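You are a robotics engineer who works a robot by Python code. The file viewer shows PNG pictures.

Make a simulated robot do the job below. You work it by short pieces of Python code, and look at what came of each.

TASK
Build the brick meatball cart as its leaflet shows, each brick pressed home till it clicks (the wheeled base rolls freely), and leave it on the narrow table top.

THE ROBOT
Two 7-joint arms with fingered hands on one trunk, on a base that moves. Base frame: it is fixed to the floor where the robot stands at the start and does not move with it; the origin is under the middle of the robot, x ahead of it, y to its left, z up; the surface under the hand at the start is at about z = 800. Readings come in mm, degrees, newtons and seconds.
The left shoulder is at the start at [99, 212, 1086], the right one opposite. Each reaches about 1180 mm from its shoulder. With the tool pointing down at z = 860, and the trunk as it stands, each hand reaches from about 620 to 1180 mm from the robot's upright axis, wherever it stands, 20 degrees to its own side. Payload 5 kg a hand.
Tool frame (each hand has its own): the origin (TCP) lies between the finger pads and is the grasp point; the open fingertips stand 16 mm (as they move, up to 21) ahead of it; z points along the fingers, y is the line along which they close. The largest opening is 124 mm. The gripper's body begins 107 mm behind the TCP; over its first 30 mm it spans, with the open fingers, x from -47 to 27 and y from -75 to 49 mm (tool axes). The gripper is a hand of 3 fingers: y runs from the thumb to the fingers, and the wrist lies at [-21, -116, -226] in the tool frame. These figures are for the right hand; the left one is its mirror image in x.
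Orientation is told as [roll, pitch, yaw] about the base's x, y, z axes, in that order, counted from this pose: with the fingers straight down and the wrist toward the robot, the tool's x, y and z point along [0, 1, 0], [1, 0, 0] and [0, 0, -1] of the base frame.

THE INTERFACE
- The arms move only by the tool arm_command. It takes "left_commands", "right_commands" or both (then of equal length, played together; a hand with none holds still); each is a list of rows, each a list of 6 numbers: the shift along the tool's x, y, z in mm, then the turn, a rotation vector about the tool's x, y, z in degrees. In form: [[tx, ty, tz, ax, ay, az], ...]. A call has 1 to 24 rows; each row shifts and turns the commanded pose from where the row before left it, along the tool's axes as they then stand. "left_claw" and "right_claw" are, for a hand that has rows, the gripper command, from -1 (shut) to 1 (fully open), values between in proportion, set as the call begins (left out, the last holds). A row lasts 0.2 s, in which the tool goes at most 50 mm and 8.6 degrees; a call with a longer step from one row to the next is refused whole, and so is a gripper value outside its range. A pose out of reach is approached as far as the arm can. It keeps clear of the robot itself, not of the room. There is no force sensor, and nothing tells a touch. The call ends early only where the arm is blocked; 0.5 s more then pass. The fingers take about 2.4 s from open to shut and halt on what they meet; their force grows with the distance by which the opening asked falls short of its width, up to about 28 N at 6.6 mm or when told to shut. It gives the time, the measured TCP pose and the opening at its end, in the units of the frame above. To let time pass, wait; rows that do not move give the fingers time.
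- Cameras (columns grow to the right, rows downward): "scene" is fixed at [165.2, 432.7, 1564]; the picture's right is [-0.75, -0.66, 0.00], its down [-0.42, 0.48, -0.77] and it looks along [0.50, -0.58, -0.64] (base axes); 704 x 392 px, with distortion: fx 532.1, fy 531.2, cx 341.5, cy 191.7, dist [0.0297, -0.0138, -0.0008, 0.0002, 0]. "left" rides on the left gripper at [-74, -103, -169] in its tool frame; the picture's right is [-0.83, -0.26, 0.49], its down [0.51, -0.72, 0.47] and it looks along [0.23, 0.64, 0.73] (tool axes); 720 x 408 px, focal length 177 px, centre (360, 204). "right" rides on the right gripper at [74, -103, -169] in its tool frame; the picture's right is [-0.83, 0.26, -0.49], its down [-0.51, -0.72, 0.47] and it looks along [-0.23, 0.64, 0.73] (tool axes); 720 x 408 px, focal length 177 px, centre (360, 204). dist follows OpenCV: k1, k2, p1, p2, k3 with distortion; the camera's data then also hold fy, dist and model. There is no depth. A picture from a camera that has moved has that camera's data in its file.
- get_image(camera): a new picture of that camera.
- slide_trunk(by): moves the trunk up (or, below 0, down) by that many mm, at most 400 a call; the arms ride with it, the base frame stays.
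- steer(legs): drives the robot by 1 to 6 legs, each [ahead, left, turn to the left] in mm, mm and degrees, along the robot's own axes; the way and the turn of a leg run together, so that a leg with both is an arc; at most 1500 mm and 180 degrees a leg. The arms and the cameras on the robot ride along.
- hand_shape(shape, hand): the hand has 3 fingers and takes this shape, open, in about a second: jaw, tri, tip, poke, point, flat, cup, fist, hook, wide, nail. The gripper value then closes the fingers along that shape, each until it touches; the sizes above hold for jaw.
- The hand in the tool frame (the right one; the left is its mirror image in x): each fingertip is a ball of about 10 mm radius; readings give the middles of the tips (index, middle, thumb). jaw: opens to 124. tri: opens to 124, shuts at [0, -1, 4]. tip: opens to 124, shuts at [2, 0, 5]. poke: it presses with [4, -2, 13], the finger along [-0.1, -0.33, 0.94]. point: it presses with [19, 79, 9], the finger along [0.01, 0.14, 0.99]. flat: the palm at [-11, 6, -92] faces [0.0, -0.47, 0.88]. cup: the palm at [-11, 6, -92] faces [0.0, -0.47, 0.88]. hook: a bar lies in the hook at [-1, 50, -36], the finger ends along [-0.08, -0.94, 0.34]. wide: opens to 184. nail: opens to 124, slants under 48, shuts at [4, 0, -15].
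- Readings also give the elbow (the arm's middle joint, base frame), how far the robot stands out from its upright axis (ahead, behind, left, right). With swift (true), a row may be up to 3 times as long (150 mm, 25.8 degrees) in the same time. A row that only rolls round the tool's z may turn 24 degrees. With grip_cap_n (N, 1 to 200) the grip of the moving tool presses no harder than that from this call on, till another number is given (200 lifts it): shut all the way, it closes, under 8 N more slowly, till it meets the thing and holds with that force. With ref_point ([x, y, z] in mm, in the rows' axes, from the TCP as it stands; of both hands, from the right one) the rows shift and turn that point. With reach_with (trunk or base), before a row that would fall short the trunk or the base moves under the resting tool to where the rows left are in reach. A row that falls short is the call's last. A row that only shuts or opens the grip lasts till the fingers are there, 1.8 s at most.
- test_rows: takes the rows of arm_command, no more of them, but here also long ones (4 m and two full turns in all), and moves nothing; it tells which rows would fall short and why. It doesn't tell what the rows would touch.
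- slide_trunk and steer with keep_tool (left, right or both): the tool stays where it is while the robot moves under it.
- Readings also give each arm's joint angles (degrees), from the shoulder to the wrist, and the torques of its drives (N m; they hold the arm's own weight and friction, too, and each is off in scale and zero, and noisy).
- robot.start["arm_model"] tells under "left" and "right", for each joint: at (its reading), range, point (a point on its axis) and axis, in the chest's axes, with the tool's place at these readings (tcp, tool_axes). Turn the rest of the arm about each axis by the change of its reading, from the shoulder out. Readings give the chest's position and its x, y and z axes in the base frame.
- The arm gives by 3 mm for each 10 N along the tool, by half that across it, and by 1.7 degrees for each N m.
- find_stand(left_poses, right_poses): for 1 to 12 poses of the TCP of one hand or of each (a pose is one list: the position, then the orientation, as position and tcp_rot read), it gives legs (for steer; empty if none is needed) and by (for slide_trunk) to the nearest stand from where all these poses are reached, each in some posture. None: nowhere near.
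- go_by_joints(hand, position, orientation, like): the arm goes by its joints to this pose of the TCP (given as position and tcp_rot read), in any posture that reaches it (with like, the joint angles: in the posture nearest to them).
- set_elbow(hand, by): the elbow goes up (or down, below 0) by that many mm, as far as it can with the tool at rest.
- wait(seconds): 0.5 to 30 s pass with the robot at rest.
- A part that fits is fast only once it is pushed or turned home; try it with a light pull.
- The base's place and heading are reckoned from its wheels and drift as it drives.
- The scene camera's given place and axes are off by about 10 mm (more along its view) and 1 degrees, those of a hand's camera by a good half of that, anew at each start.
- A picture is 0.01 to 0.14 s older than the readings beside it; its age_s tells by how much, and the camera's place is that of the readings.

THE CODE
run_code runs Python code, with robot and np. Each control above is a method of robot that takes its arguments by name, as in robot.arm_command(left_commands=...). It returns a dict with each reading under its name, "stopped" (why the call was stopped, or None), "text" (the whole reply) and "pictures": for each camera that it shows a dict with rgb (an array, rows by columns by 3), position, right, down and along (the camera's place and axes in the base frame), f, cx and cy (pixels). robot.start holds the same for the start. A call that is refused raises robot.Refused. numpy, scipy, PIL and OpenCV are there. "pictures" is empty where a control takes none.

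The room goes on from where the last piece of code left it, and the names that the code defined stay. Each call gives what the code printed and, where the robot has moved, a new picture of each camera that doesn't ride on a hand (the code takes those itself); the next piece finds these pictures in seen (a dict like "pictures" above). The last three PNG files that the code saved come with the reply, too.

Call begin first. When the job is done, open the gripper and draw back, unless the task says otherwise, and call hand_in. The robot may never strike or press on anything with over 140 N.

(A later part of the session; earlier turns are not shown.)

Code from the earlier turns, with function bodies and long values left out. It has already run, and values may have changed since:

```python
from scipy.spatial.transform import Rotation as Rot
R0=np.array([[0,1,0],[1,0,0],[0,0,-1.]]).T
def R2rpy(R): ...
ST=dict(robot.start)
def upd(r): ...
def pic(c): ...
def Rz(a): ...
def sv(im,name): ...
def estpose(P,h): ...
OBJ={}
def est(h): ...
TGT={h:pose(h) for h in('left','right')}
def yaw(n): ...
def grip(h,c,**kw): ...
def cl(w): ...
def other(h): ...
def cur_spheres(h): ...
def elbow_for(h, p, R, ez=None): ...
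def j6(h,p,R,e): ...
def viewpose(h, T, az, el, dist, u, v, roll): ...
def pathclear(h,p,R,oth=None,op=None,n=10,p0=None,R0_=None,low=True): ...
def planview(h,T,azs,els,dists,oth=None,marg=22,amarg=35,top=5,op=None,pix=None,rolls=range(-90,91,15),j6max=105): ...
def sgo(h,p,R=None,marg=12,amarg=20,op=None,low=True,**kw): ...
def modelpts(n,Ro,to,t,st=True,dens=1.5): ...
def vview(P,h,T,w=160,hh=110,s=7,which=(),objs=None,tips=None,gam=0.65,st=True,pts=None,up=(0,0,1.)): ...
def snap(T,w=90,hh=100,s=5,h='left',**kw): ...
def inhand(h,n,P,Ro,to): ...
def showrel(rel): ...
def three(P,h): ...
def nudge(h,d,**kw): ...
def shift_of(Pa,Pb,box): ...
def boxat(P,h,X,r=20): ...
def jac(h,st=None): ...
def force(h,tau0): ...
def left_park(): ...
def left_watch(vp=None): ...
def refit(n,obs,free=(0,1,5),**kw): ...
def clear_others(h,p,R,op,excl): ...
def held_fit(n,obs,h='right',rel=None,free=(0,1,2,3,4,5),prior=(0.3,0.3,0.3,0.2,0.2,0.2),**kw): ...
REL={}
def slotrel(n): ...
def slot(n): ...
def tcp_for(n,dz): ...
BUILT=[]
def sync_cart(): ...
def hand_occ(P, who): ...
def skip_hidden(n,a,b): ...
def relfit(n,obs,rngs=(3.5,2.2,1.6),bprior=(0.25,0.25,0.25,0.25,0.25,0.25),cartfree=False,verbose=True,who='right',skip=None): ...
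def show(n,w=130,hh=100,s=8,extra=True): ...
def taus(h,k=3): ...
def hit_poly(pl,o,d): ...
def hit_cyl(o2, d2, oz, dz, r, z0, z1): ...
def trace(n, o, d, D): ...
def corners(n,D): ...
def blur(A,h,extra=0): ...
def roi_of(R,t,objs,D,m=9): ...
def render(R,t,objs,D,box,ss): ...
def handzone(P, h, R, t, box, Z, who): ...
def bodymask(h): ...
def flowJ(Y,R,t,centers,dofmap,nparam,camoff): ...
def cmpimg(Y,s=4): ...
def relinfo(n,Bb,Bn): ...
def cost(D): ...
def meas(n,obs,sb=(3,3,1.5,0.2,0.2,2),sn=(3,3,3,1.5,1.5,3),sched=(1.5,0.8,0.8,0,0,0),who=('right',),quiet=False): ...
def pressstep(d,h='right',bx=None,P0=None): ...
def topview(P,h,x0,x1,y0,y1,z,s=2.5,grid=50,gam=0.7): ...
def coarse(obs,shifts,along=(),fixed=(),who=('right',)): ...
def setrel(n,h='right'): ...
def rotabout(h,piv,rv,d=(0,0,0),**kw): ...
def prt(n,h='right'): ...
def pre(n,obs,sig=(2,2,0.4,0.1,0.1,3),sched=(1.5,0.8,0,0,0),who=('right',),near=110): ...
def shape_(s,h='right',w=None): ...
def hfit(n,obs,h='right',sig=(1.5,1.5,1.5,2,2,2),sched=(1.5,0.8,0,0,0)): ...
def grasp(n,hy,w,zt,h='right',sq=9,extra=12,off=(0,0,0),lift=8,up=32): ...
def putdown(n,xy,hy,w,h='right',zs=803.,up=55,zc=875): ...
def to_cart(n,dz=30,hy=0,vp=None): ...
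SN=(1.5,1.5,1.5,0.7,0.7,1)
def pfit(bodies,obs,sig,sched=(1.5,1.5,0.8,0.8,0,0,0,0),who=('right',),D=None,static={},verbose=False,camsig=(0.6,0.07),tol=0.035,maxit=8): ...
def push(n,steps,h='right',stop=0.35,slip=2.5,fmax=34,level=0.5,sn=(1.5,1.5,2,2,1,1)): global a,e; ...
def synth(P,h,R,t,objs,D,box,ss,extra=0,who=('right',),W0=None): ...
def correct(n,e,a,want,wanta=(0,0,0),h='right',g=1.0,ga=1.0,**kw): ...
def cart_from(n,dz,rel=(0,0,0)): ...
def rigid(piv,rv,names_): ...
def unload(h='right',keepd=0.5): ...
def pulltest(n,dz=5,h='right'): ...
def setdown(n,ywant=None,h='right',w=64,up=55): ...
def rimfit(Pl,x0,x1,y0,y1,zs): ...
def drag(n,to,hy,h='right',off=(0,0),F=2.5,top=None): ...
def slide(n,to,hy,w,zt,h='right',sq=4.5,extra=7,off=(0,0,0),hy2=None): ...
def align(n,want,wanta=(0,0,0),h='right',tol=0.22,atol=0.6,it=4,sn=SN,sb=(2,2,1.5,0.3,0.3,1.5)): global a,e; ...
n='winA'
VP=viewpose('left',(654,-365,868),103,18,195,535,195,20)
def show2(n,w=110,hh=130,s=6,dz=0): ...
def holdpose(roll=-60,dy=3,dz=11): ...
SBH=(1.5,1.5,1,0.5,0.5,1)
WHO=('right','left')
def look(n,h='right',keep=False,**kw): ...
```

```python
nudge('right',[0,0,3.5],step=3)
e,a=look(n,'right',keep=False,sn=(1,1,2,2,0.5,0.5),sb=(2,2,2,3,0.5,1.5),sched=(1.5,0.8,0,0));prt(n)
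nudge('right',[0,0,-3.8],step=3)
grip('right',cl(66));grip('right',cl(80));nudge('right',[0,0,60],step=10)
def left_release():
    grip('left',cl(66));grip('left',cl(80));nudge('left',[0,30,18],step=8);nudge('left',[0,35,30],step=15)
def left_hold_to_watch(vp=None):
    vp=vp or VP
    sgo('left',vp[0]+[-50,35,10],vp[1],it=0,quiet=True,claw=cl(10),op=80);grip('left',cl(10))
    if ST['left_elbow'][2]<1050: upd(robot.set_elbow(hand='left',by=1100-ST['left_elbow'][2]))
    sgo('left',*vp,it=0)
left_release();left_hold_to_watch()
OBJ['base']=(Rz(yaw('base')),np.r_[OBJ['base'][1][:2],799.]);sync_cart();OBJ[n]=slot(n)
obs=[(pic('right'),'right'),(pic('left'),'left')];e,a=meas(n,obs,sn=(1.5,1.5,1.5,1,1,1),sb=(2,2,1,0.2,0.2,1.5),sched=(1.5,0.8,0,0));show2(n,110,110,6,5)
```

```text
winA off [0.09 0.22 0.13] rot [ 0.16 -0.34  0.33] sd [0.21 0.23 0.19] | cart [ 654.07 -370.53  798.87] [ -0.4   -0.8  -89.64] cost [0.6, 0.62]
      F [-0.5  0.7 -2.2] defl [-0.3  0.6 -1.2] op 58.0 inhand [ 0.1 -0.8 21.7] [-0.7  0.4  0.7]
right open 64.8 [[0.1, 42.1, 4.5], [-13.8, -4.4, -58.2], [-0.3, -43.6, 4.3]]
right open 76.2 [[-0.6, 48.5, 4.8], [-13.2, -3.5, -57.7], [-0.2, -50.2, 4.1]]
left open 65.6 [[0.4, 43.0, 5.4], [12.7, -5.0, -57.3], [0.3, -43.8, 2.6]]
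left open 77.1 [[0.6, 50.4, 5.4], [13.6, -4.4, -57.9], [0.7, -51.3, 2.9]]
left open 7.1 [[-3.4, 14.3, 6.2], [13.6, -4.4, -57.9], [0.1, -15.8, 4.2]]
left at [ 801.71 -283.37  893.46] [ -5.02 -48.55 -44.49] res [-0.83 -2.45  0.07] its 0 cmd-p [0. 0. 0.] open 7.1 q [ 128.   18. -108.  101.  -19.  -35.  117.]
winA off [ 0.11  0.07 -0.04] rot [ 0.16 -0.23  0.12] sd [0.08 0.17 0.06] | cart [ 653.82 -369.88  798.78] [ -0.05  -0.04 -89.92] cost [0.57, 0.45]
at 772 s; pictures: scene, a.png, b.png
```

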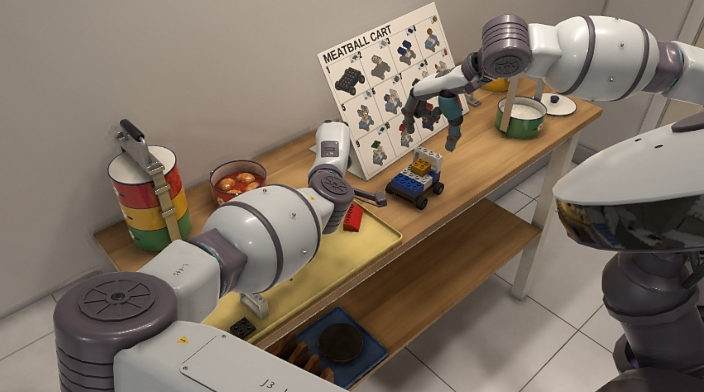

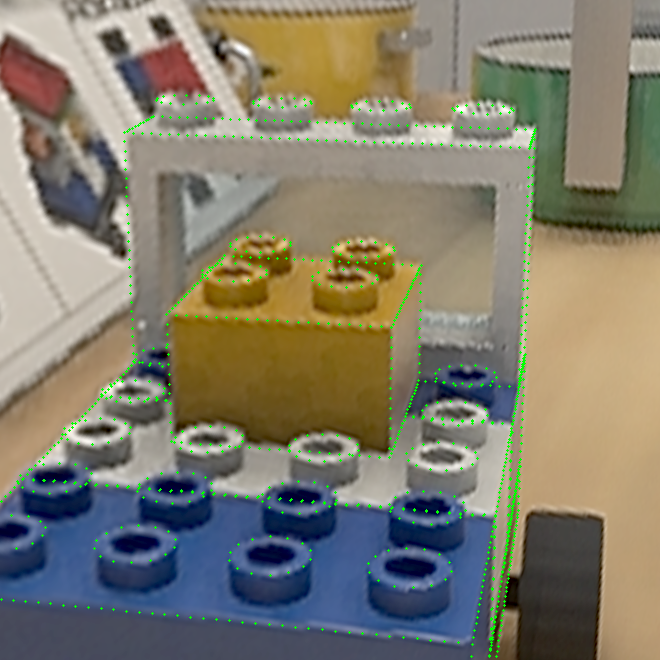

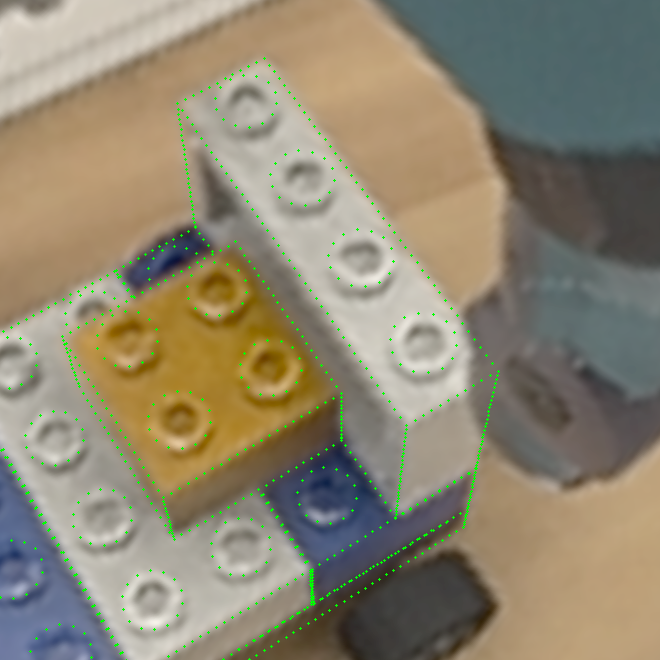

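```python
BUILT.append(n);WHO=('right',)
left_park();n='winB'
sgo('right',TGT['right'][0]+[0,0,15],it=0,quiet=True)
sgo('right',[700,-20,915],[0,0,0],it=0);upd(robot.wait(seconds=0.5));P1=pic('right')
sgo('right',[686,80,895],[0,0,-4],it=0);upd(robot.wait(seconds=0.5));P2=pic('right')
pre(n,[(P1,'right'),(P2,'right')]);pre('black',[(P1,'right'),(P2,'right')]);pre('grey',[(P2,'right')])
sv(vview(P1,'right',OBJ[n][1]+[0,30,0],220,180,4,[n,'black','grey']),'a.png');sv(vview(P2,'right',OBJ[n][1]+[0,30,0],220,180,4,[n,'black','grey']),'b.png')
```

```text
left at [ 699.51  433.1  1007.43] [ -0.46 -15.08 -19.59] res [-0.49  3.1  -2.57] its 0 cmd-p [0. 0. 0.] open 7.1 q [ 150.   88. -100.  116.   88.  -50.   12.]
right at [698.34 -19.81 915.4 ] [ 0.04  0.05 -0.11] res [-1.66  0.19  0.4 ] its 0 cmd-p [0. 0. 0.] open 76.4 q [127.  37. -83. 121.  57. -91.  82.]
right at [682.13  78.36 889.39] [ 0.1   0.09 -3.96] res [-3.87 -1.64 -5.61] its 0 cmd-p [0. 0. 0.] open 76.4 q [125.  24. -85. 117.  54. -97.  93.]
winB [684.03  78.29 803.1 ] [-0.   -0.01 -3.87] [0.52, 0.53]
black [663.31 123.04 802.88] [-0.    0.   -5.21] [0.34, 0.32]
grey [671.27 181.5  803.06] [ 0.   -0.   39.08] [0.36]
at 784 s; pictures: scene, a.png, b.png
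```

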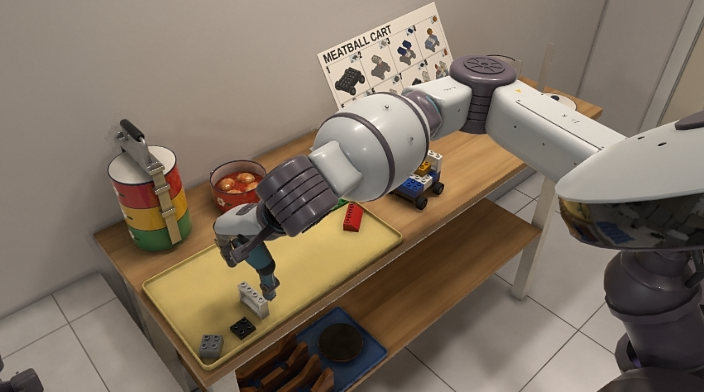

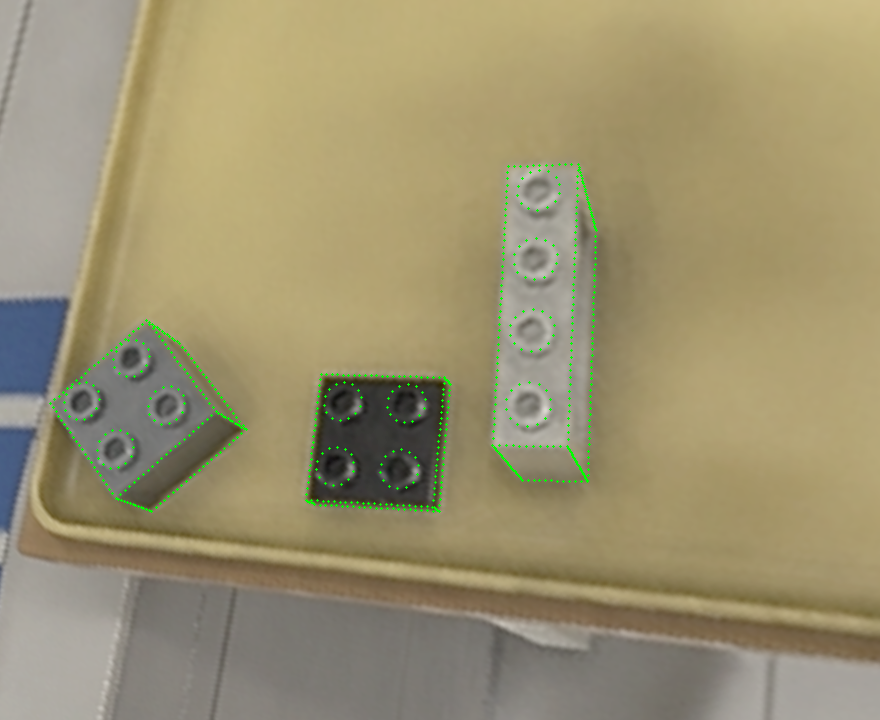

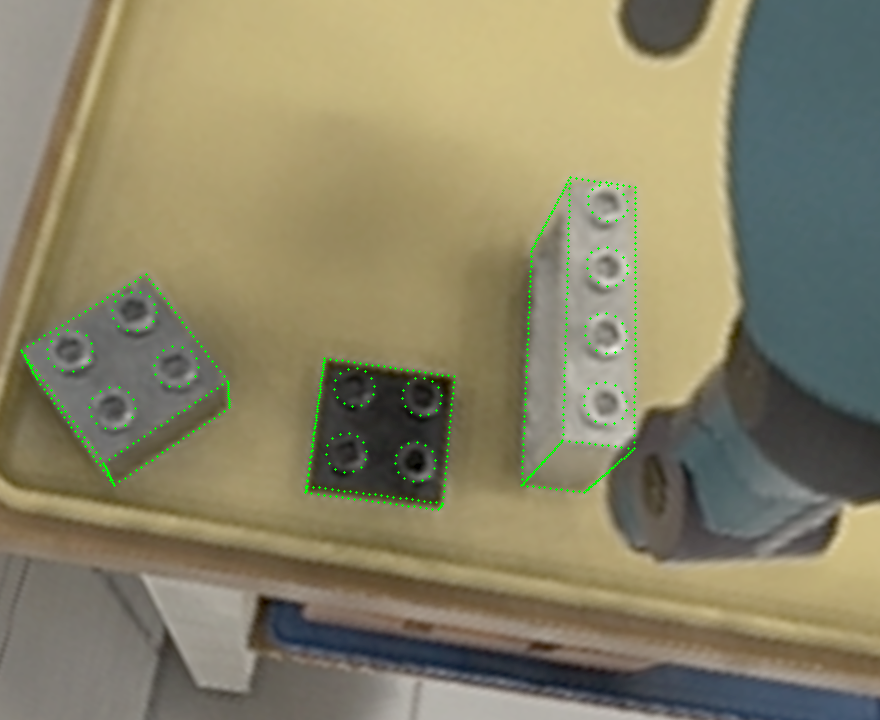

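```python
P=grasp(n,yaw(n),64,29,sq=10,up=40,extra=11)
print(ST['right_opening'])
nudge('right',[0,0,70],step=15)
REL[n]=(R0.T@np.eye(3),np.array([0,-0.5,29.]))
to_cart(n,dz=32)
e,a=look(n,'right',sn=(2,2,2,4,3,3),sb=(3,4,1,0.2,0.2,2),sched=(2.5,1.5,0.8,0,0));prt(n);show2(n)
```

```text
right at [684.2   77.43 830.06] [-0.16 -0.26 -3.94] res [ 0.17 -0.86 -2.04] its 3 cmd-p [ 0.18 -0.67  1.37] open 74.7 q [121.  24. -89. 117.  48. -95.  94.]
right open 64.5 [[-0.2, 42.3, 4.9], [-13.5, -3.6, -55.8], [-0.5, -43.1, 4.1]]
right open 57.1 [[-0.2, 38.4, 5.8], [-12.8, -3.6, -71.4], [0.4, -40.3, 4.1]]
   in hand: t [ 0.98 -0.39 26.98] rot [0.15 0.25 0.06]
winB [682.47  80.41 811.31] [ 2.7   1.28 -4.24] [0.48]
   in hand: t [ 3.05 -1.53 27.62] rot [ 2.87  1.57 -0.27]
open 57.1
57.1
target [ 654.38 -361.83  910.98] [-0.04  0.05  0.08]
left at [ 805.62 -280.98  893.83] [ -4.75 -48.67 -44.47] res [ 3.08 -0.07  0.43] its 0 cmd-p [0. 0. 0.] open 7.1 q [119.  20. -97. 100. -14. -33. 102.]
winB off [ 0.37 -0.45 32.9 ] rot [-1.02  0.31 -0.53] sd [0.1  0.17 0.05] | cart [ 654.16 -369.92  798.3 ] [ -0.09   0.06 -89.91] cost [0.5, 0.46]
      F [-1.3 -0.2 -0.4] defl [ 0.1 -0.4 -1.1] op 57.0 inhand [ 0.4 -0.1 27.9] [-0.9  0.4 -0.3]
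at 808 s; pictures: scene, a.png, b.png
```

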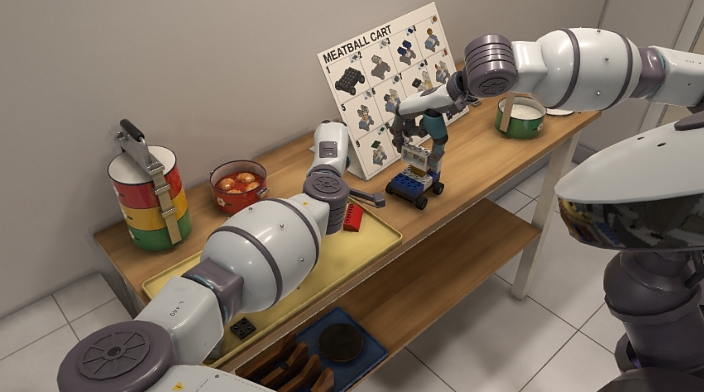

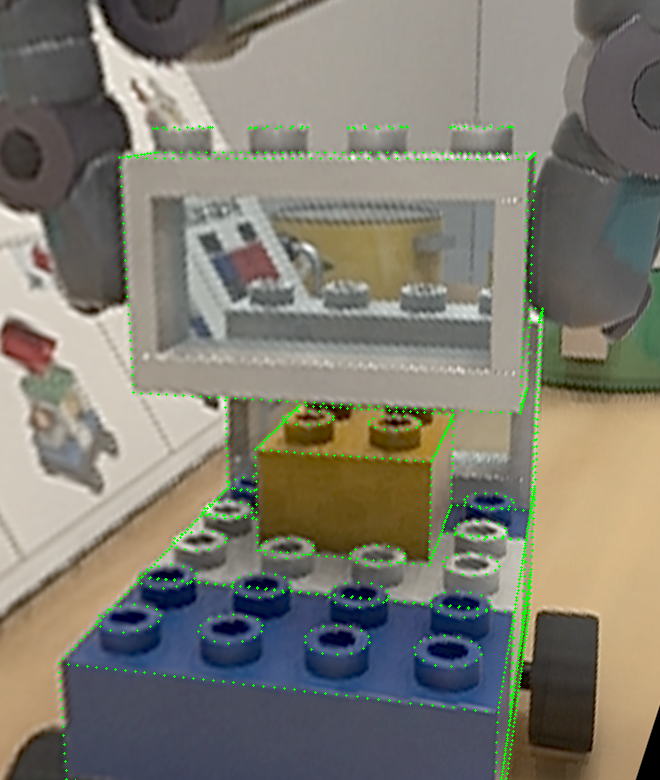

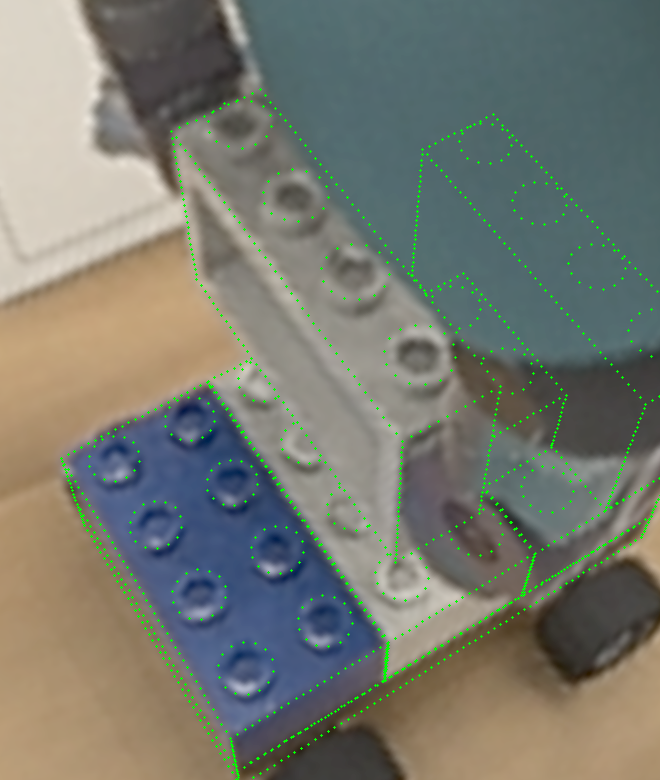

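```python
correct(n,e,a,(0.1,1.4,10),step=6)
e,a=look(n,'right',sn=SN,sb=(2,2,1,0.3,0.3,1),sched=(0.8,0,0));prt(n)
align(n,(0.1,0.1,5.8),tol=0.3);tau0=taus('right');prt(n)
print(push(n,[1.5,1.2,1.2],level=0,sn=(0.8,0.8,1,0.7,0.4,0.4)));show2(n,110,110,6,5)
```

```text
winB off [-1.38  4.07 10.93] rot [ 0.71 -0.43 -0.27] sd [0.09 0.12 0.06] | cart [ 654.25 -369.74  798.54] [ -0.14  -0.05 -89.93] cost [0.42, 0.44]
      F [-1.9  0.  -0.4] defl [-1.3  1.5  1. ] op 57.1 inhand [ 1.1  0.1 28.5] [-0.5  0.2 -0.8]
winB off [-0.39 -0.62  5.2 ] rot [-0.38  0.2  -0.07] sd [0.07 0.12 0.05] | cart [ 654.23 -369.61  798.51] [ -0.11   0.04 -89.94] cost [0.46, 0.45]
winB off [ 0.38 -1.21  5.04] rot [-2.85  0.25  0.39] sd [0.08 0.13 0.06] | cart [ 654.29 -369.43  798.23] [ -0.14   0.12 -89.93] cost [0.48, 0.44]
winB off [0.21 1.42 6.48] rot [ 1.17 -0.3  -0.29] sd [0.08 0.11 0.05] | cart [ 654.04 -369.77  798.36] [ -0.21   0.02 -89.9 ] cost [0.44, 0.46]
winB off [ 1.04 -0.66  5.77] rot [-0.56 -0.24 -0.18] sd [0.07 0.12 0.06] | cart [ 654.28 -369.7   798.41] [ -0.14   0.03 -89.91] cost [0.45, 0.45]
      F [-0. -0. -0.] defl [-0.2  1.3  0.3] op 57.1 inhand [-0.4 -0.1 28.5] [-2.6  0.2 -0.7]
winB off [ 0.47 -1.15  5.28] rot [-0.95 -0.16 -0.06] sd [0.07 0.14 0.06] | cart [ 654.3  -369.88  798.48] [ -0.13   0.02 -89.94] cost [0.46, 0.44]
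      F [ 0.1 -0.1  0.1] defl [-0.9  0.1  1.1] op 57.1 inhand [-0.2 -0.4 28.1] [-2.9  0.3 -0.6]
winB off [ 0.44 -1.74  4.27] rot [-1.25  0.01  0.1 ] sd [0.07 0.14 0.05] | cart [ 654.21 -369.59  798.66] [ -0.15   0.04 -89.93] cost [0.47, 0.43]
      F [ 0.5 -0.1 -0.9] defl [-1.   0.8  1.5] op 57.1 inhand [-0.8 -0.2 28.1] [-3.2  0.5 -0.5]
winB off [ 0.5  -1.17  4.  ] rot [-1.74  0.    0.91] sd [0.07 0.13 0.04] | cart [ 654.04 -370.32  798.87] [ -0.17   0.18 -89.91] cost [0.4, 0.5]
      F [ 1.7  0.2 -0.1] defl [-1.   0.8  2.5] op 57.1 inhand [-1.2 -0.3 27.6] [-3.6  0.6  0.4]
more
at 813 s; pictures: scene, a.png, b.png
```

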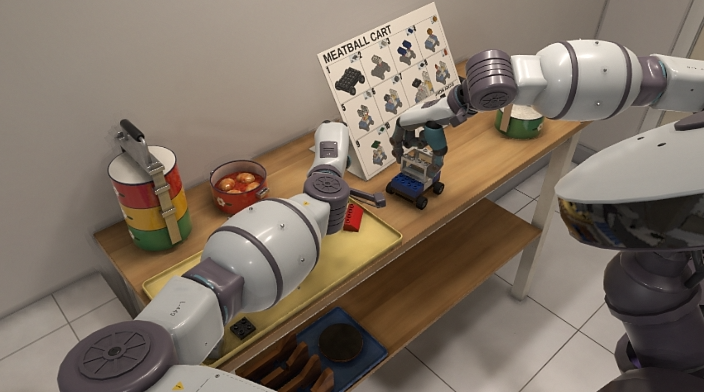

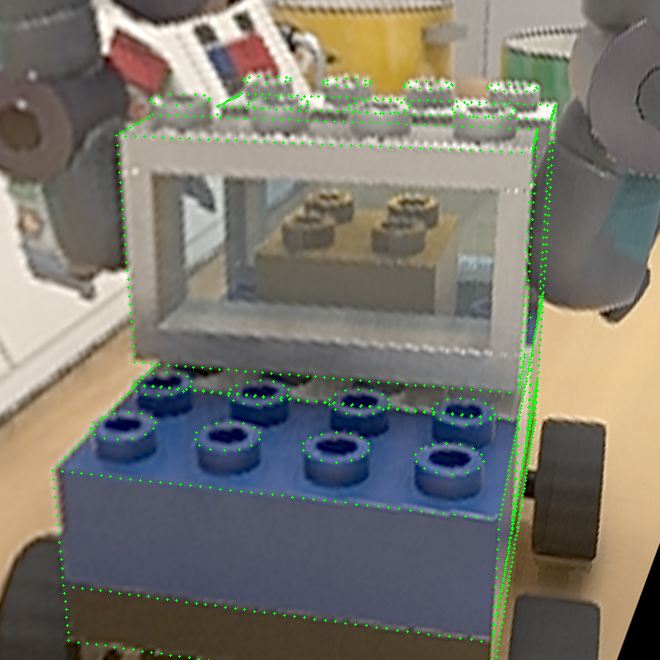

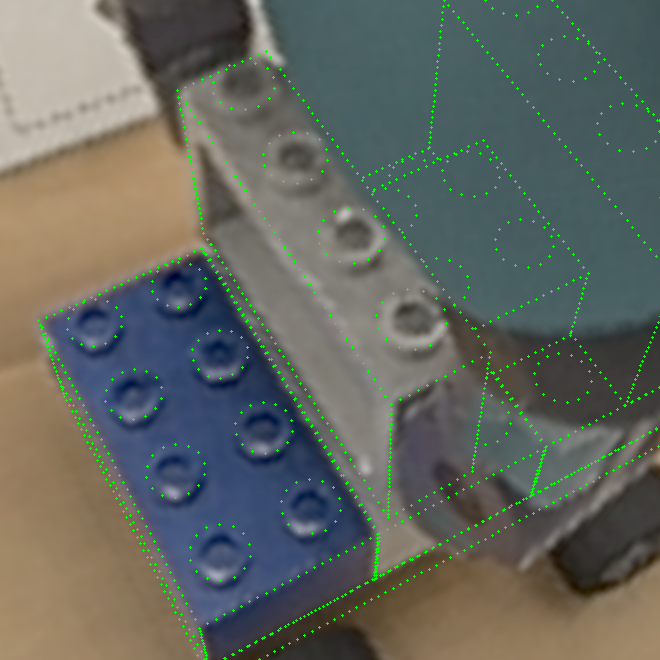

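```python
nudge('right',[0,0,3],step=3)
p,R,P=est('right');print(R2rpy(R))
REL0=(R0.T@Rot.from_euler('xyz',[-0.7,0.3,-0.5],degrees=True).as_matrix(),np.array([0.6,-0.1,28.2]))
REL[n]=REL0
SNW=(1,1,1,0.08,0.2,0.3)
e,a=look(n,'right',sn=SNW,sb=(2,2,1,0.3,0.3,1),sched=(0.8,0,0));prt(n)
correct(n,e,a,(0.1,0.3,6.0));REL[n]=(REL0[0],REL[n][1])
e,a=look(n,'right',sn=SNW,sb=(2,2,1,0.3,0.3,1),sched=(0.8,0,0));prt(n)
for i in range(3):
    nudge('right',[0.1-e[0],-0.7,0]);REL[n]=(REL0[0],REL[n][1])
    e,a=look(n,'right',sn=SNW,sb=(2,2,1,0.3,0.3,1),sched=(0.8,0,0));prt(n)
show2(n,90,90,8,10)
```

```text
[ 2.03 -0.33  0.6 ]
winB off [ 0.26 -0.36  4.82] rot [1.17 0.06 0.78] sd [0.07 0.11 0.05] | cart [ 654.04 -371.31  798.45] [ -0.14   0.11 -89.83] cost [0.45, 0.46]
      F [0.3 0.2 0.5] defl [-1.3 -0.1  0. ] op 57.1 inhand [-0.2 -0.2 28.3] [-0.7  0.6  0.3]
winB off [0.4  0.93 5.95] rot [ 0.21 -0.18 -0.94] sd [0.07 0.12 0.06] | cart [ 654.17 -371.76  798.41] [ -0.19   0.05 -89.8 ] cost [0.44, 0.44]
      F [ 0.7  0.2 -1.8] defl [-0.6 -0.1  0.2] op 57.0 inhand [ 0.1 -0.2 28.6] [-0.7  0.2 -0.6]
winB off [0.28 0.86 6.15] rot [ 0.22 -0.19 -0.76] sd [0.07 0.12 0.06] | cart [ 654.21 -371.69  798.32] [ -0.2    0.05 -89.77] cost [0.44, 0.47]
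      F [-0.2 -0.3 -0.2] defl [-0.4  0.4  0.2] op 57.0 inhand [ 0.4 -0.2 28.5] [-0.7  0.2 -0.4]
winB off [-0.38  0.3   6.18] rot [ 0.22 -0.01 -0.6 ] sd [0.07 0.12 0.06] | cart [ 654.19 -372.1   798.59] [ -0.17   0.05 -89.79] cost [0.44, 0.43]
      F [ 0.4 -0.9 -0. ] defl [-0.8 -0.3  0.8] op 57.0 inhand [ 0.3 -0.2 28.5] [-0.7  0.4 -0.3]
winB off [ 1.1  -0.17  6.23] rot [ 0.23 -0.04 -0.56] sd [0.07 0.12 0.06] | cart [ 654.   -371.63  798.37] [ -0.19   0.03 -89.81] cost [0.43, 0.44]
      F [ 1.   0.4 -0.6] defl [-0.2  0.8  0.2] op 57.0 inhand [ 0.3 -0.3 28.4] [-0.7  0.4 -0.2]
at 815 s; pictures: scene, a.png, b.png
```

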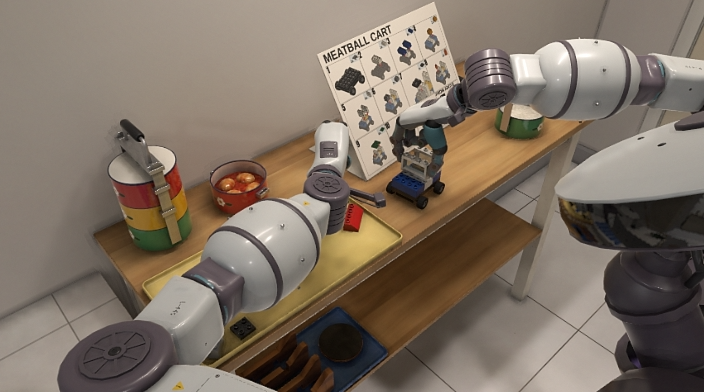

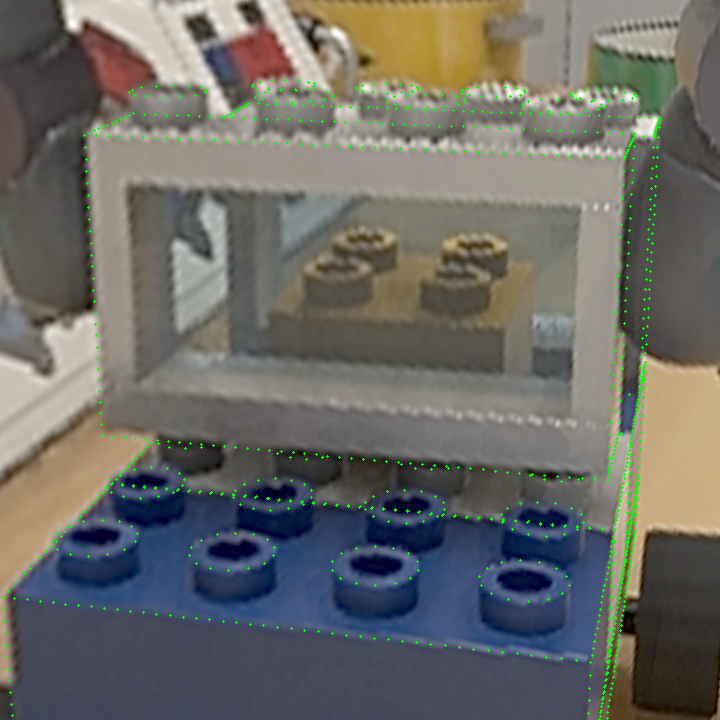

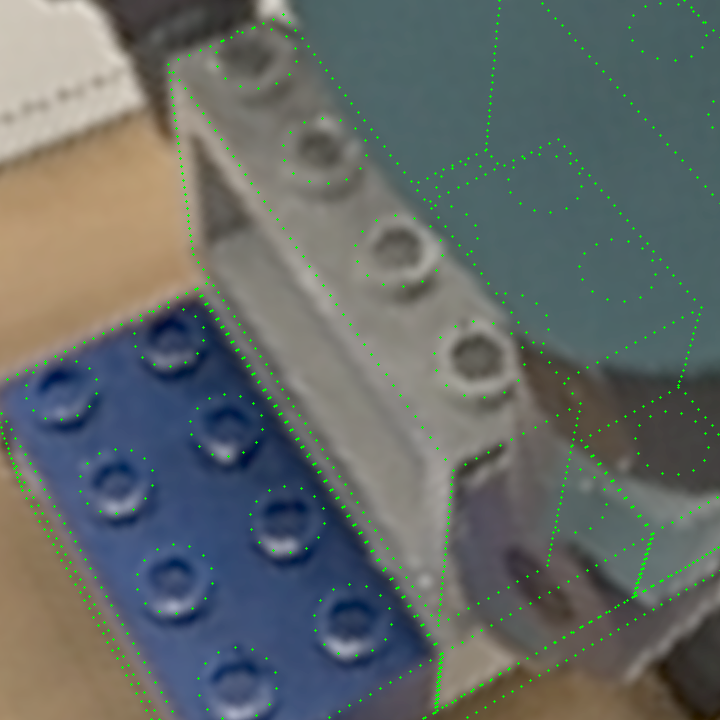

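```python
def stepdown(n,dz,want=(0.1,0.0),g=0.7,gy=None,ga=0.6,sn=SNW,sb=(2,2,1,0.3,0.3,1),fixrot=None,h='right'):
    global e,a
    gy=g if gy is None else gy
    rotabout(h,OBJ[n][1],[0,0,-a[2]*ga],[-(e[0]-want[0])*g,-(e[1]-want[1])*gy,-dz])
    if fixrot is not None: REL[n]=(fixrot,REL[n][1])
    e,a=look(n,h,sn=sn,sb=sb,sched=(0.8,0));prt(n,h)
stepdown(n,1.0,fixrot=REL0[0]);stepdown(n,1.0,fixrot=REL0[0]);stepdown(n,1.2,fixrot=REL0[0])
```

```text
winB off [-0.7  -0.12  5.12] rot [ 0.24 -0.    0.1 ] sd [0.08 0.11 0.05] | cart [ 653.91 -371.87  798.46] [ -0.16   0.07 -89.86] cost [0.46, 0.43]
      F [0.  0.6 0.2] defl [-1.4  0.3  0.3] op 57.0 inhand [ 0.3 -0.1 28.4] [-0.7  0.4 -0.1]
winB off [-0.76  0.3   4.29] rot [0.22 0.11 0.19] sd [0.07 0.11 0.05] | cart [ 654.21 -372.12  798.57] [ -0.08   0.07 -89.88] cost [0.44, 0.42]
      F [ 0.6  0.1 -0. ] defl [-1.6  0.   0.6] op 57.0 inhand [ 0.5 -0.1 28.1] [-0.7  0.4 -0. ]
winB off [ 0.1  -0.73  3.41] rot [ 0.23  0.24 -0.07] sd [0.07 0.11 0.04] | cart [ 654.11 -371.28  798.58] [ -0.08   0.06 -89.77] cost [0.45, 0.44]
      F [ 0.3 -0.3 -0.8] defl [-1.6  0.5  0.8] op 57.0 inhand [ 0.3 -0.3 28.1] [-0.7  0.5 -0.2]
at 817 s; pictures: scene
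```

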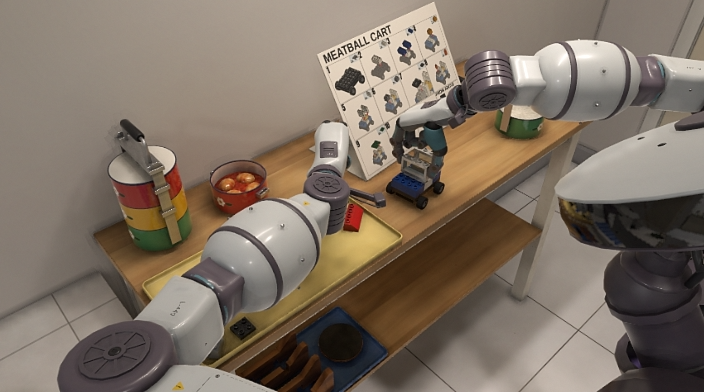

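```python
print(push(n,[1.5,2,2,2,1.5],level=0,fmax=15,sn=(1,1,1,0.25,0.3,0.4)));show2(n,90,90,8,10)
```

```text
winB off [ 0.09 -0.78  3.34] rot [-0.19  0.35  0.14] sd [0.07 0.13 0.05] | cart [ 654.25 -370.53  798.33] [ -0.09   0.11 -89.71] cost [0.43, 0.46]
      F [-1.4 -0.   0.8] defl [-1.1  1.4  1.6] op 57.0 inhand [ 0.2 -0.4 28. ] [-1.1  0.7  0.1]
winB off [ 0.17 -1.14  2.99] rot [-0.01  0.13  0.23] sd [0.08 0.13 0.05] | cart [ 654.36 -370.34  798.47] [ -0.12   0.08 -89.72] cost [0.42, 0.44]
      F [-1.9  0.3  6.1] defl [-1.4  1.1  3.3] op 57.0 inhand [ 0.3 -0.5 27.7] [-0.9  0.5  0.2]
winB off [ 0.25 -1.81  2.12] rot [-0.17  0.07  0.34] sd [0.08 0.14 0.05] | cart [ 654.35 -369.21  798.57] [ -0.08   0.1  -89.72] cost [0.44, 0.47]
      F [-1.4 -0.4  8.5] defl [-1.2  2.   4.4] op 57.3 inhand [-0.1 -0.6 27.6] [-1.1  0.5  0.3]
winB off [ 0.3  -2.27  1.93] rot [-0.26 -0.05  0.43] sd [0.08 0.13 0.05] | cart [ 654.47 -368.97  798.67] [ -0.1    0.08 -89.71] cost [0.51, 0.43]
      F [-2.9  0.6 12.1] defl [-0.8  1.4  6.1] op 57.3 inhand [-0.1 -0.5 27.3] [-1.2  0.4  0.4]
winB off [ 0.32 -1.33  0.02] rot [-0.25 -0.04  0.19] sd [0.08 0.12 0.05] | cart [ 654.59 -369.81  798.84] [  0.     0.06 -89.71] cost [0.45, 0.44]
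      F [-1.5  0.9  9.1] defl [-0.8  1.4  5.6] op 57.3 inhand [ 0.3 -0.6 27. ] [-1.2  0.4  0.1]
down
at 819 s; pictures: scene, a.png, b.png
```

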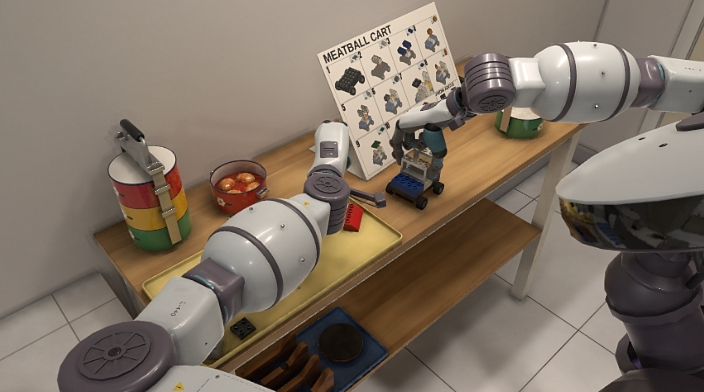

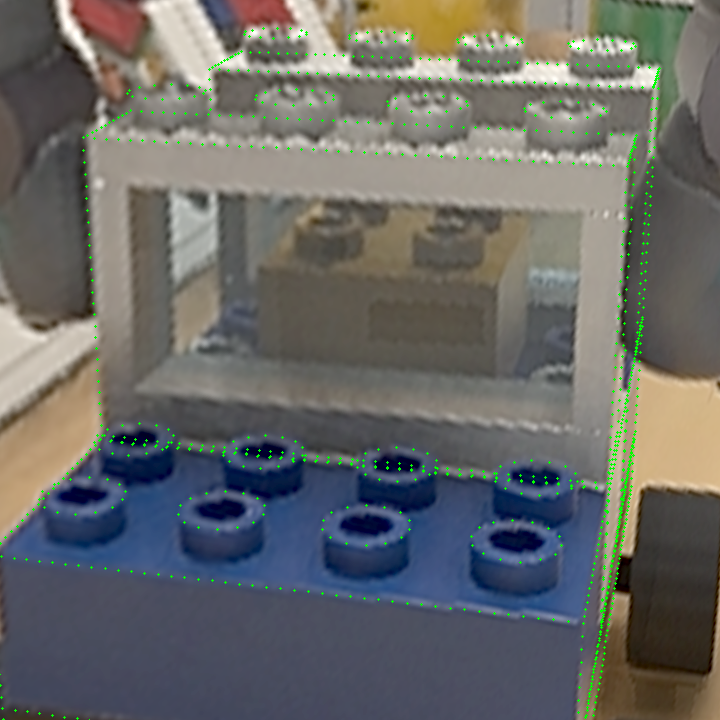

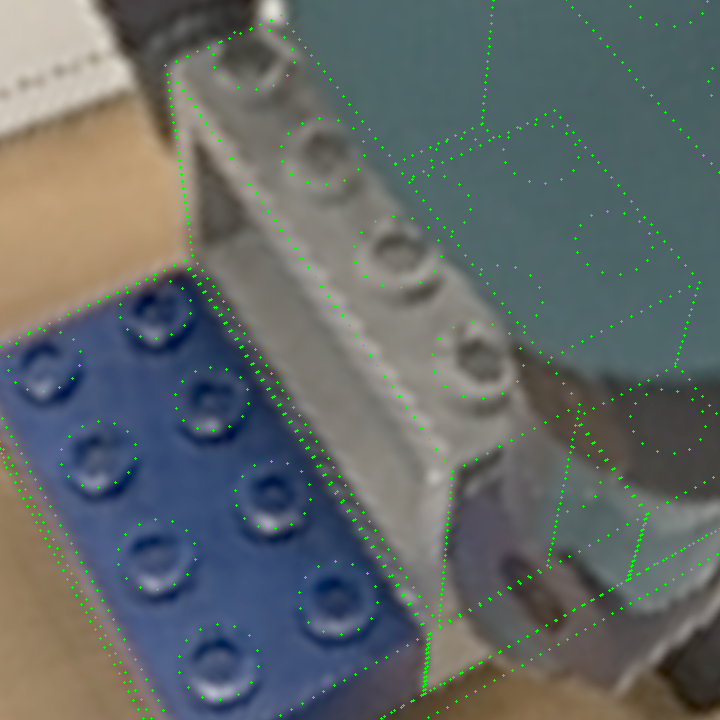

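```python
print(push(n,[2,1.5],level=0,fmax=16,stop=-1,sn=(1,1,1,0.25,0.3,0.4)));unload()
e,a=pulltest(n,4.5)
obs=setdown(n,w=64);BUILT.remove(n);OBJ[n]=slot(n)
e,a=meas(n,obs,sn=(1.5,1.5,1.5,1,1,1),sb=(2,2,1,0.2,0.2,1.5),sched=(1.5,0.8,0,0));BUILT.append(n);show2(n,110,110,6,5)
```

```text
winB off [ 0.27 -0.62 -0.22] rot [-0.41  0.03  0.14] sd [0.08 0.13 0.06] | cart [ 654.49 -370.06  798.76] [  0.01   0.05 -89.75] cost [0.39, 0.44]
      F [-2.2 -0.2 14.3] defl [-1.2  1.6  6.9] op 57.3 inhand [ 0.4 -0.5 26.9] [-1.3  0.5  0. ]
winB off [ 0.33 -0.43 -0.27] rot [-0.55  0.06  0.39] sd [0.08 0.13 0.05] | cart [ 654.42 -370.31  798.75] [ -0.01   0.06 -89.77] cost [0.45, 0.45]
      F [-2.8 -0.4 14.7] defl [-1.2  1.5  8.4] op 57.3 inhand [ 0.5 -0.5 26.8] [-1.5  0.5  0.3]
more
winB off [ 0.28 -1.44  0.15] rot [-2.5  -0.38  0.12] sd [0.08 0.13 0.05] | cart [ 654.23 -367.11  801.21] [ -0.2    2.19 -90.68] cost [0.46, 0.42]
      F [-0.  -0.1 -0.4] defl [-1.1  2.2 -0.4] op 56.9 inhand [ 0.5 -0.2 27.6] [-1.3  0.  -0.4]
right open 65.1 [[0.4, 42.2, 5.2], [-13.2, -4.2, -58.2], [0.3, -44.7, 4.1]]
right open 76.8 [[-0.3, 49.2, 5.2], [-12.4, -3.8, -57.6], [-0.5, -48.8, 4.1]]
cart [ 654.15 -370.51  798.89] [ -0.12   0.06 -90.72] cost [0.45, 0.4]
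winB off [ 0.12 -0.14 -0.02] rot [-0.05 -0.13  0.17] sd [0.06 0.13 0.04] | cart [ 654.13 -370.48  798.91] [ -0.12   0.04 -90.74] cost [0.45, 0.4]
at 827 s; pictures: scene, a.png, b.png
```

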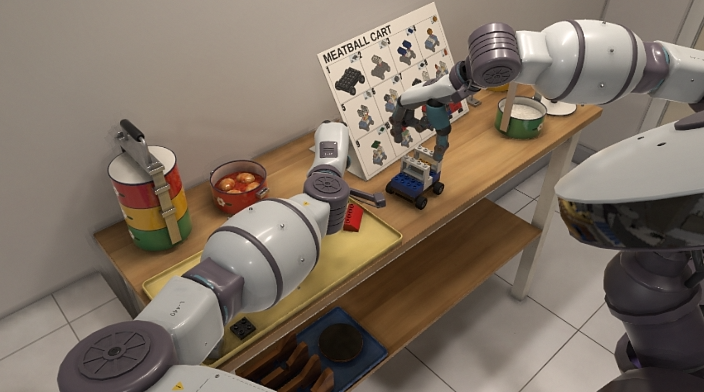

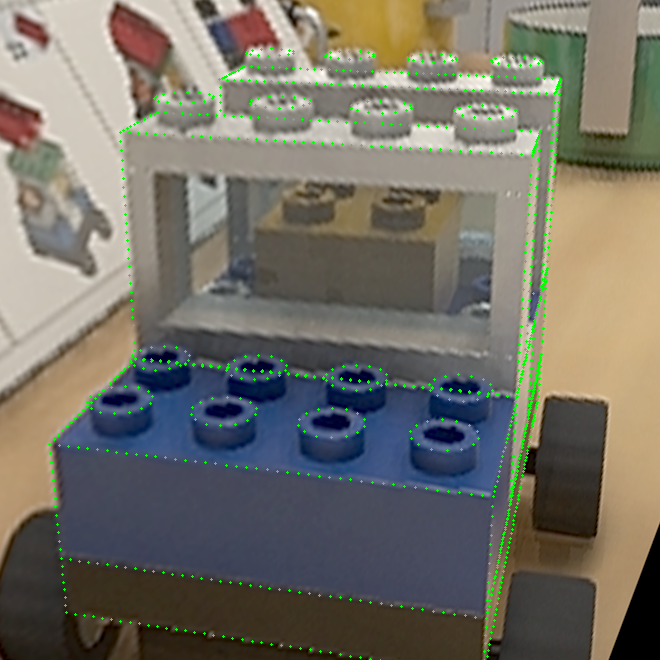

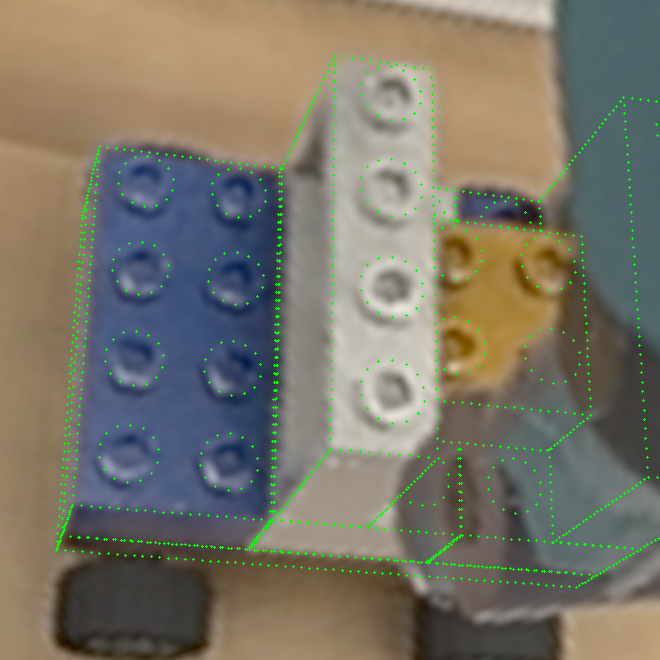

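```python
left_park();n='grey'
sgo('right',TGT['right'][0]+[0,0,20],it=0,quiet=True)
sgo('right',[690,60,930],[0,0,10],it=0,quiet=True,claw=cl(44))
sgo('right',[676,178,885],[0,0,39],it=0);upd(robot.wait(seconds=0.5));P1=pic('right')
pre(n,[(P1,'right')]);pre('black',[(P1,'right')])
sv(topview(P2,'right',610,750,90,240,812,s=5,grid=20),'a.png');sv(vview(P1,'right',OBJ[n][1]+[0,-10,0],150,150,5,[n,'black']),'b.png')
```

```text
left at [ 698.71  429.14 1010.09] [ -0.52 -14.96 -19.9 ] res [-1.29 -0.86  0.09] its 0 cmd-p [0. 0. 0.] open 7.1 q [149.  88. -99. 116.  88. -51.  12.]
right at [672.26 176.13 883.16] [ 0.05  0.01 39.17] res [-3.74 -1.87 -1.84] its 0 cmd-p [0. 0. 0.] open 43.5 q [123.  21. -84. 111.  60. -72.  54.]
grey [671.19 180.96 803.02] [ 0.   -0.01 39.06] [0.24]
black [663.34 122.54 802.83] [ 0.    0.01 -4.86] [0.36]
at 838 s; pictures: scene, a.png, b.png
```

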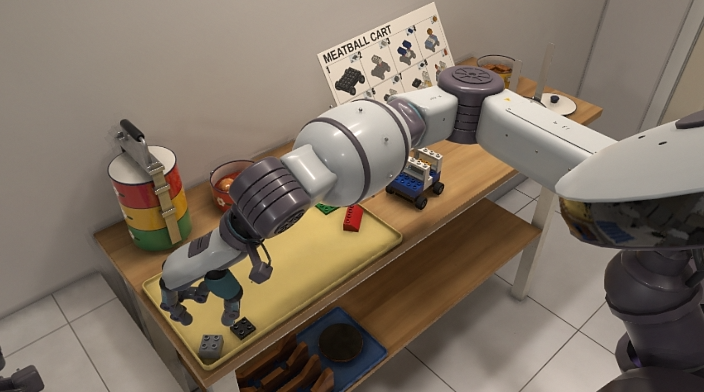

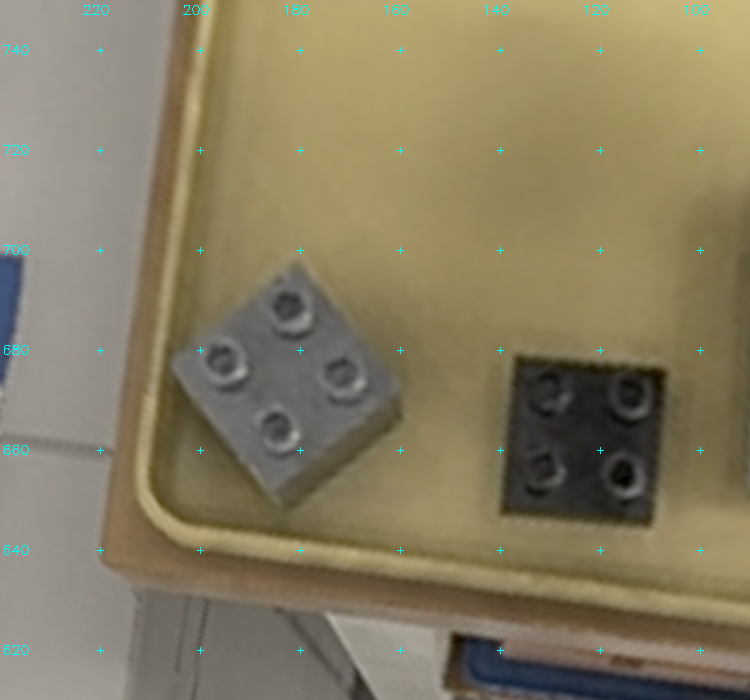

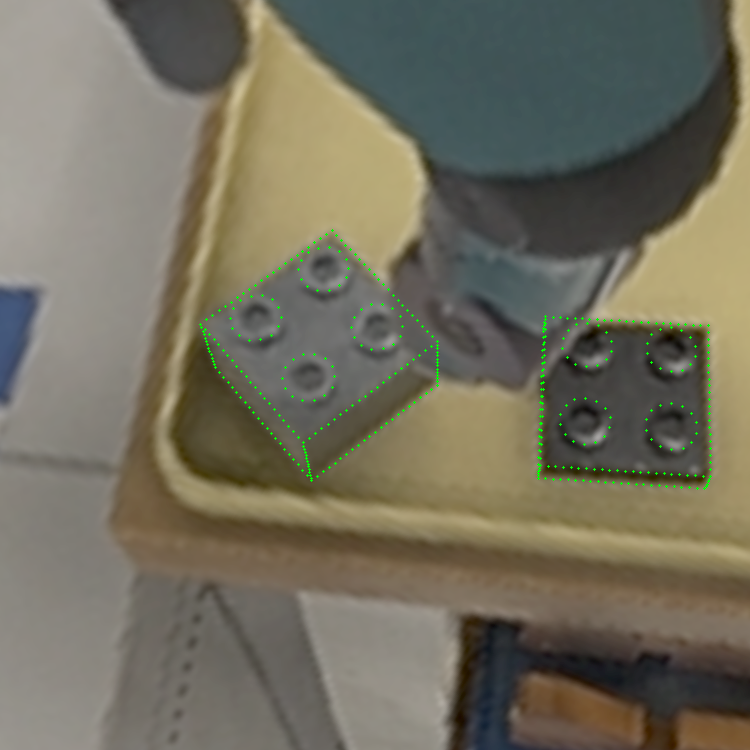

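```python
slide(n,(745,130),39,32,27,sq=6,extra=6,off=(0,-2,0))
upd(robot.wait(seconds=0.5));P1=pic('right');pre(n,[(P1,'right')],sig=(3,3,0.3,0.1,0.1,6),sched=(2.5,1.5,0.8,0,0))
sv(vview(P1,'right',OBJ[n][1]+[0,0,0],150,150,5,[n,'black']),'b.png')
```

```text
right open 37.8 [[0.9, 28.0, 4.4], [-12.9, -4.3, -55.9], [0.6, -30.1, 3.9]]
right at [673.45 178.5  829.71] [ 0.27 -0.24 39.06] res [ 1.   -0.91 -0.31] its 3 cmd-p [-0.27  0.09  3.25] open 36.8 q [120.  21. -87. 111.  55. -69.  55.]
right open 23.2 [[1.6, 22.2, 5.7], [-12.0, -4.0, -62.6], [0.8, -25.7, 4.9]]
24.6
right open 40.5 [[0.6, 32.1, 5.4], [-13.1, -4.0, -56.6], [0.4, -32.4, 3.1]]
grey [741.7  130.1  803.02] [ 0.01 -0.   40.  ] [0.3]
at 854 s; pictures: scene, b.png
```

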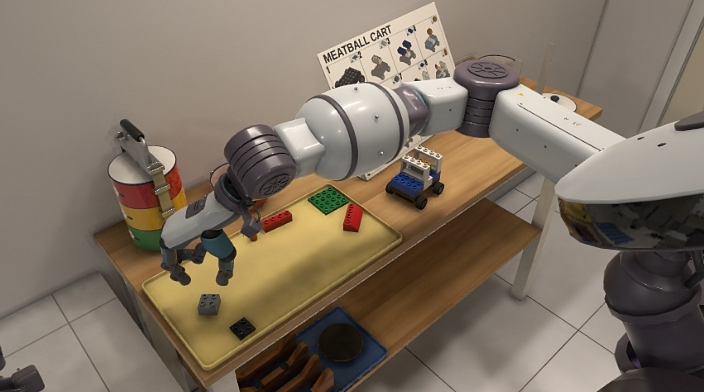

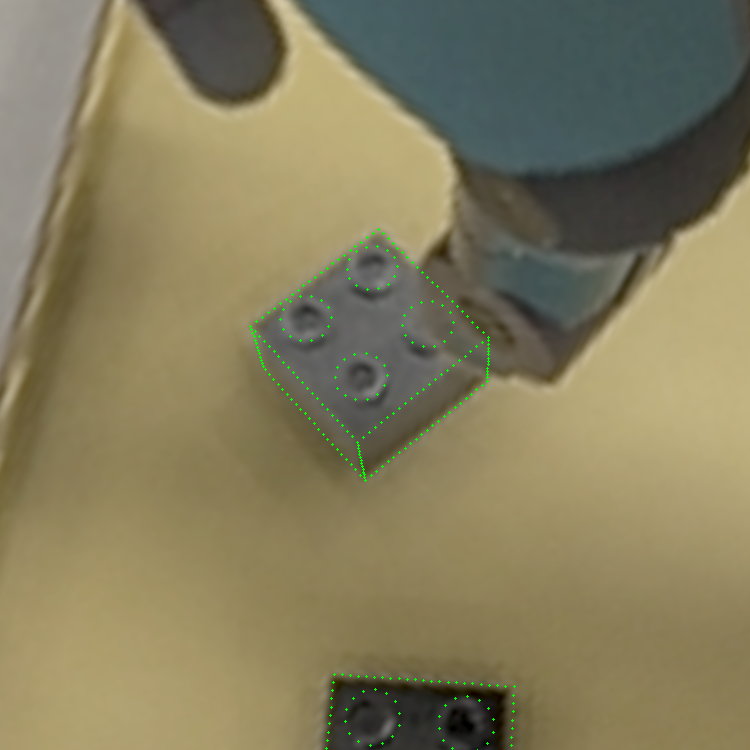

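```python
P=grasp(n,yaw(n),32,22.3,sq=9,extra=12,off=(0,-3.5,0))
nudge('right',[0,0,80],step=15)
to_cart(n,dz=48)
e,a=look(n,'right',sn=(2,2,2,4,3,3),sb=(3,4,1,0.2,0.2,2),sched=(2.5,1.5,0.8,0,0));prt(n);show2(n,dz=-15)
```

```text
right at [743.65 128.59 825.44] [ 0.26 -0.23 40.03] res [-0.3   1.17  0.12] its 3 cmd-p [1.68 0.89 2.06] open 45.7 q [120.  26. -86. 104.  60. -63.  44.]
right open 32.1 [[1.4, 25.8, 4.4], [-12.7, -5.1, -60.3], [0.0, -23.9, 2.6]]
right open 27.5 [[1.8, 23.9, 4.9], [-12.4, -3.0, -71.0], [-0.4, -21.9, 3.4]]
   in hand: t [ 2.15 -0.63 22.5 ] rot [-0.25  0.27 -0.07]
grey [742.   131.98 813.09] [ 0.98  0.43 40.21] [0.22]
   in hand: t [ 2.74  0.35 21.61] rot [0.72 0.76 0.18]
open 27.2
target [ 654.01 -341.    919.77] [-0.68 -0.63 -0.91]
left at [ 804.34 -280.13  894.62] [ -5.02 -48.73 -44.43] res [1.8  0.79 1.23] its 0 cmd-p [0. 0. 0.] open 7.1 q [120.  20. -98. 100. -14. -33. 103.]
grey off [ 1.1  -0.89 46.95] rot [0.03 1.21 0.84] sd [0.12 0.16 0.06] | cart [ 654.65 -370.23  798.7 ] [ -0.16  -0.03 -90.64] cost [0.39, 0.48]
      F [-1.9 -0.8  1.4] defl [ 0.  -0.1 -0.9] op 27.4 inhand [ 1.8  2.  22.2] [-0.4  1.4  1.1]
at 879 s; pictures: scene, a.png, b.png
```

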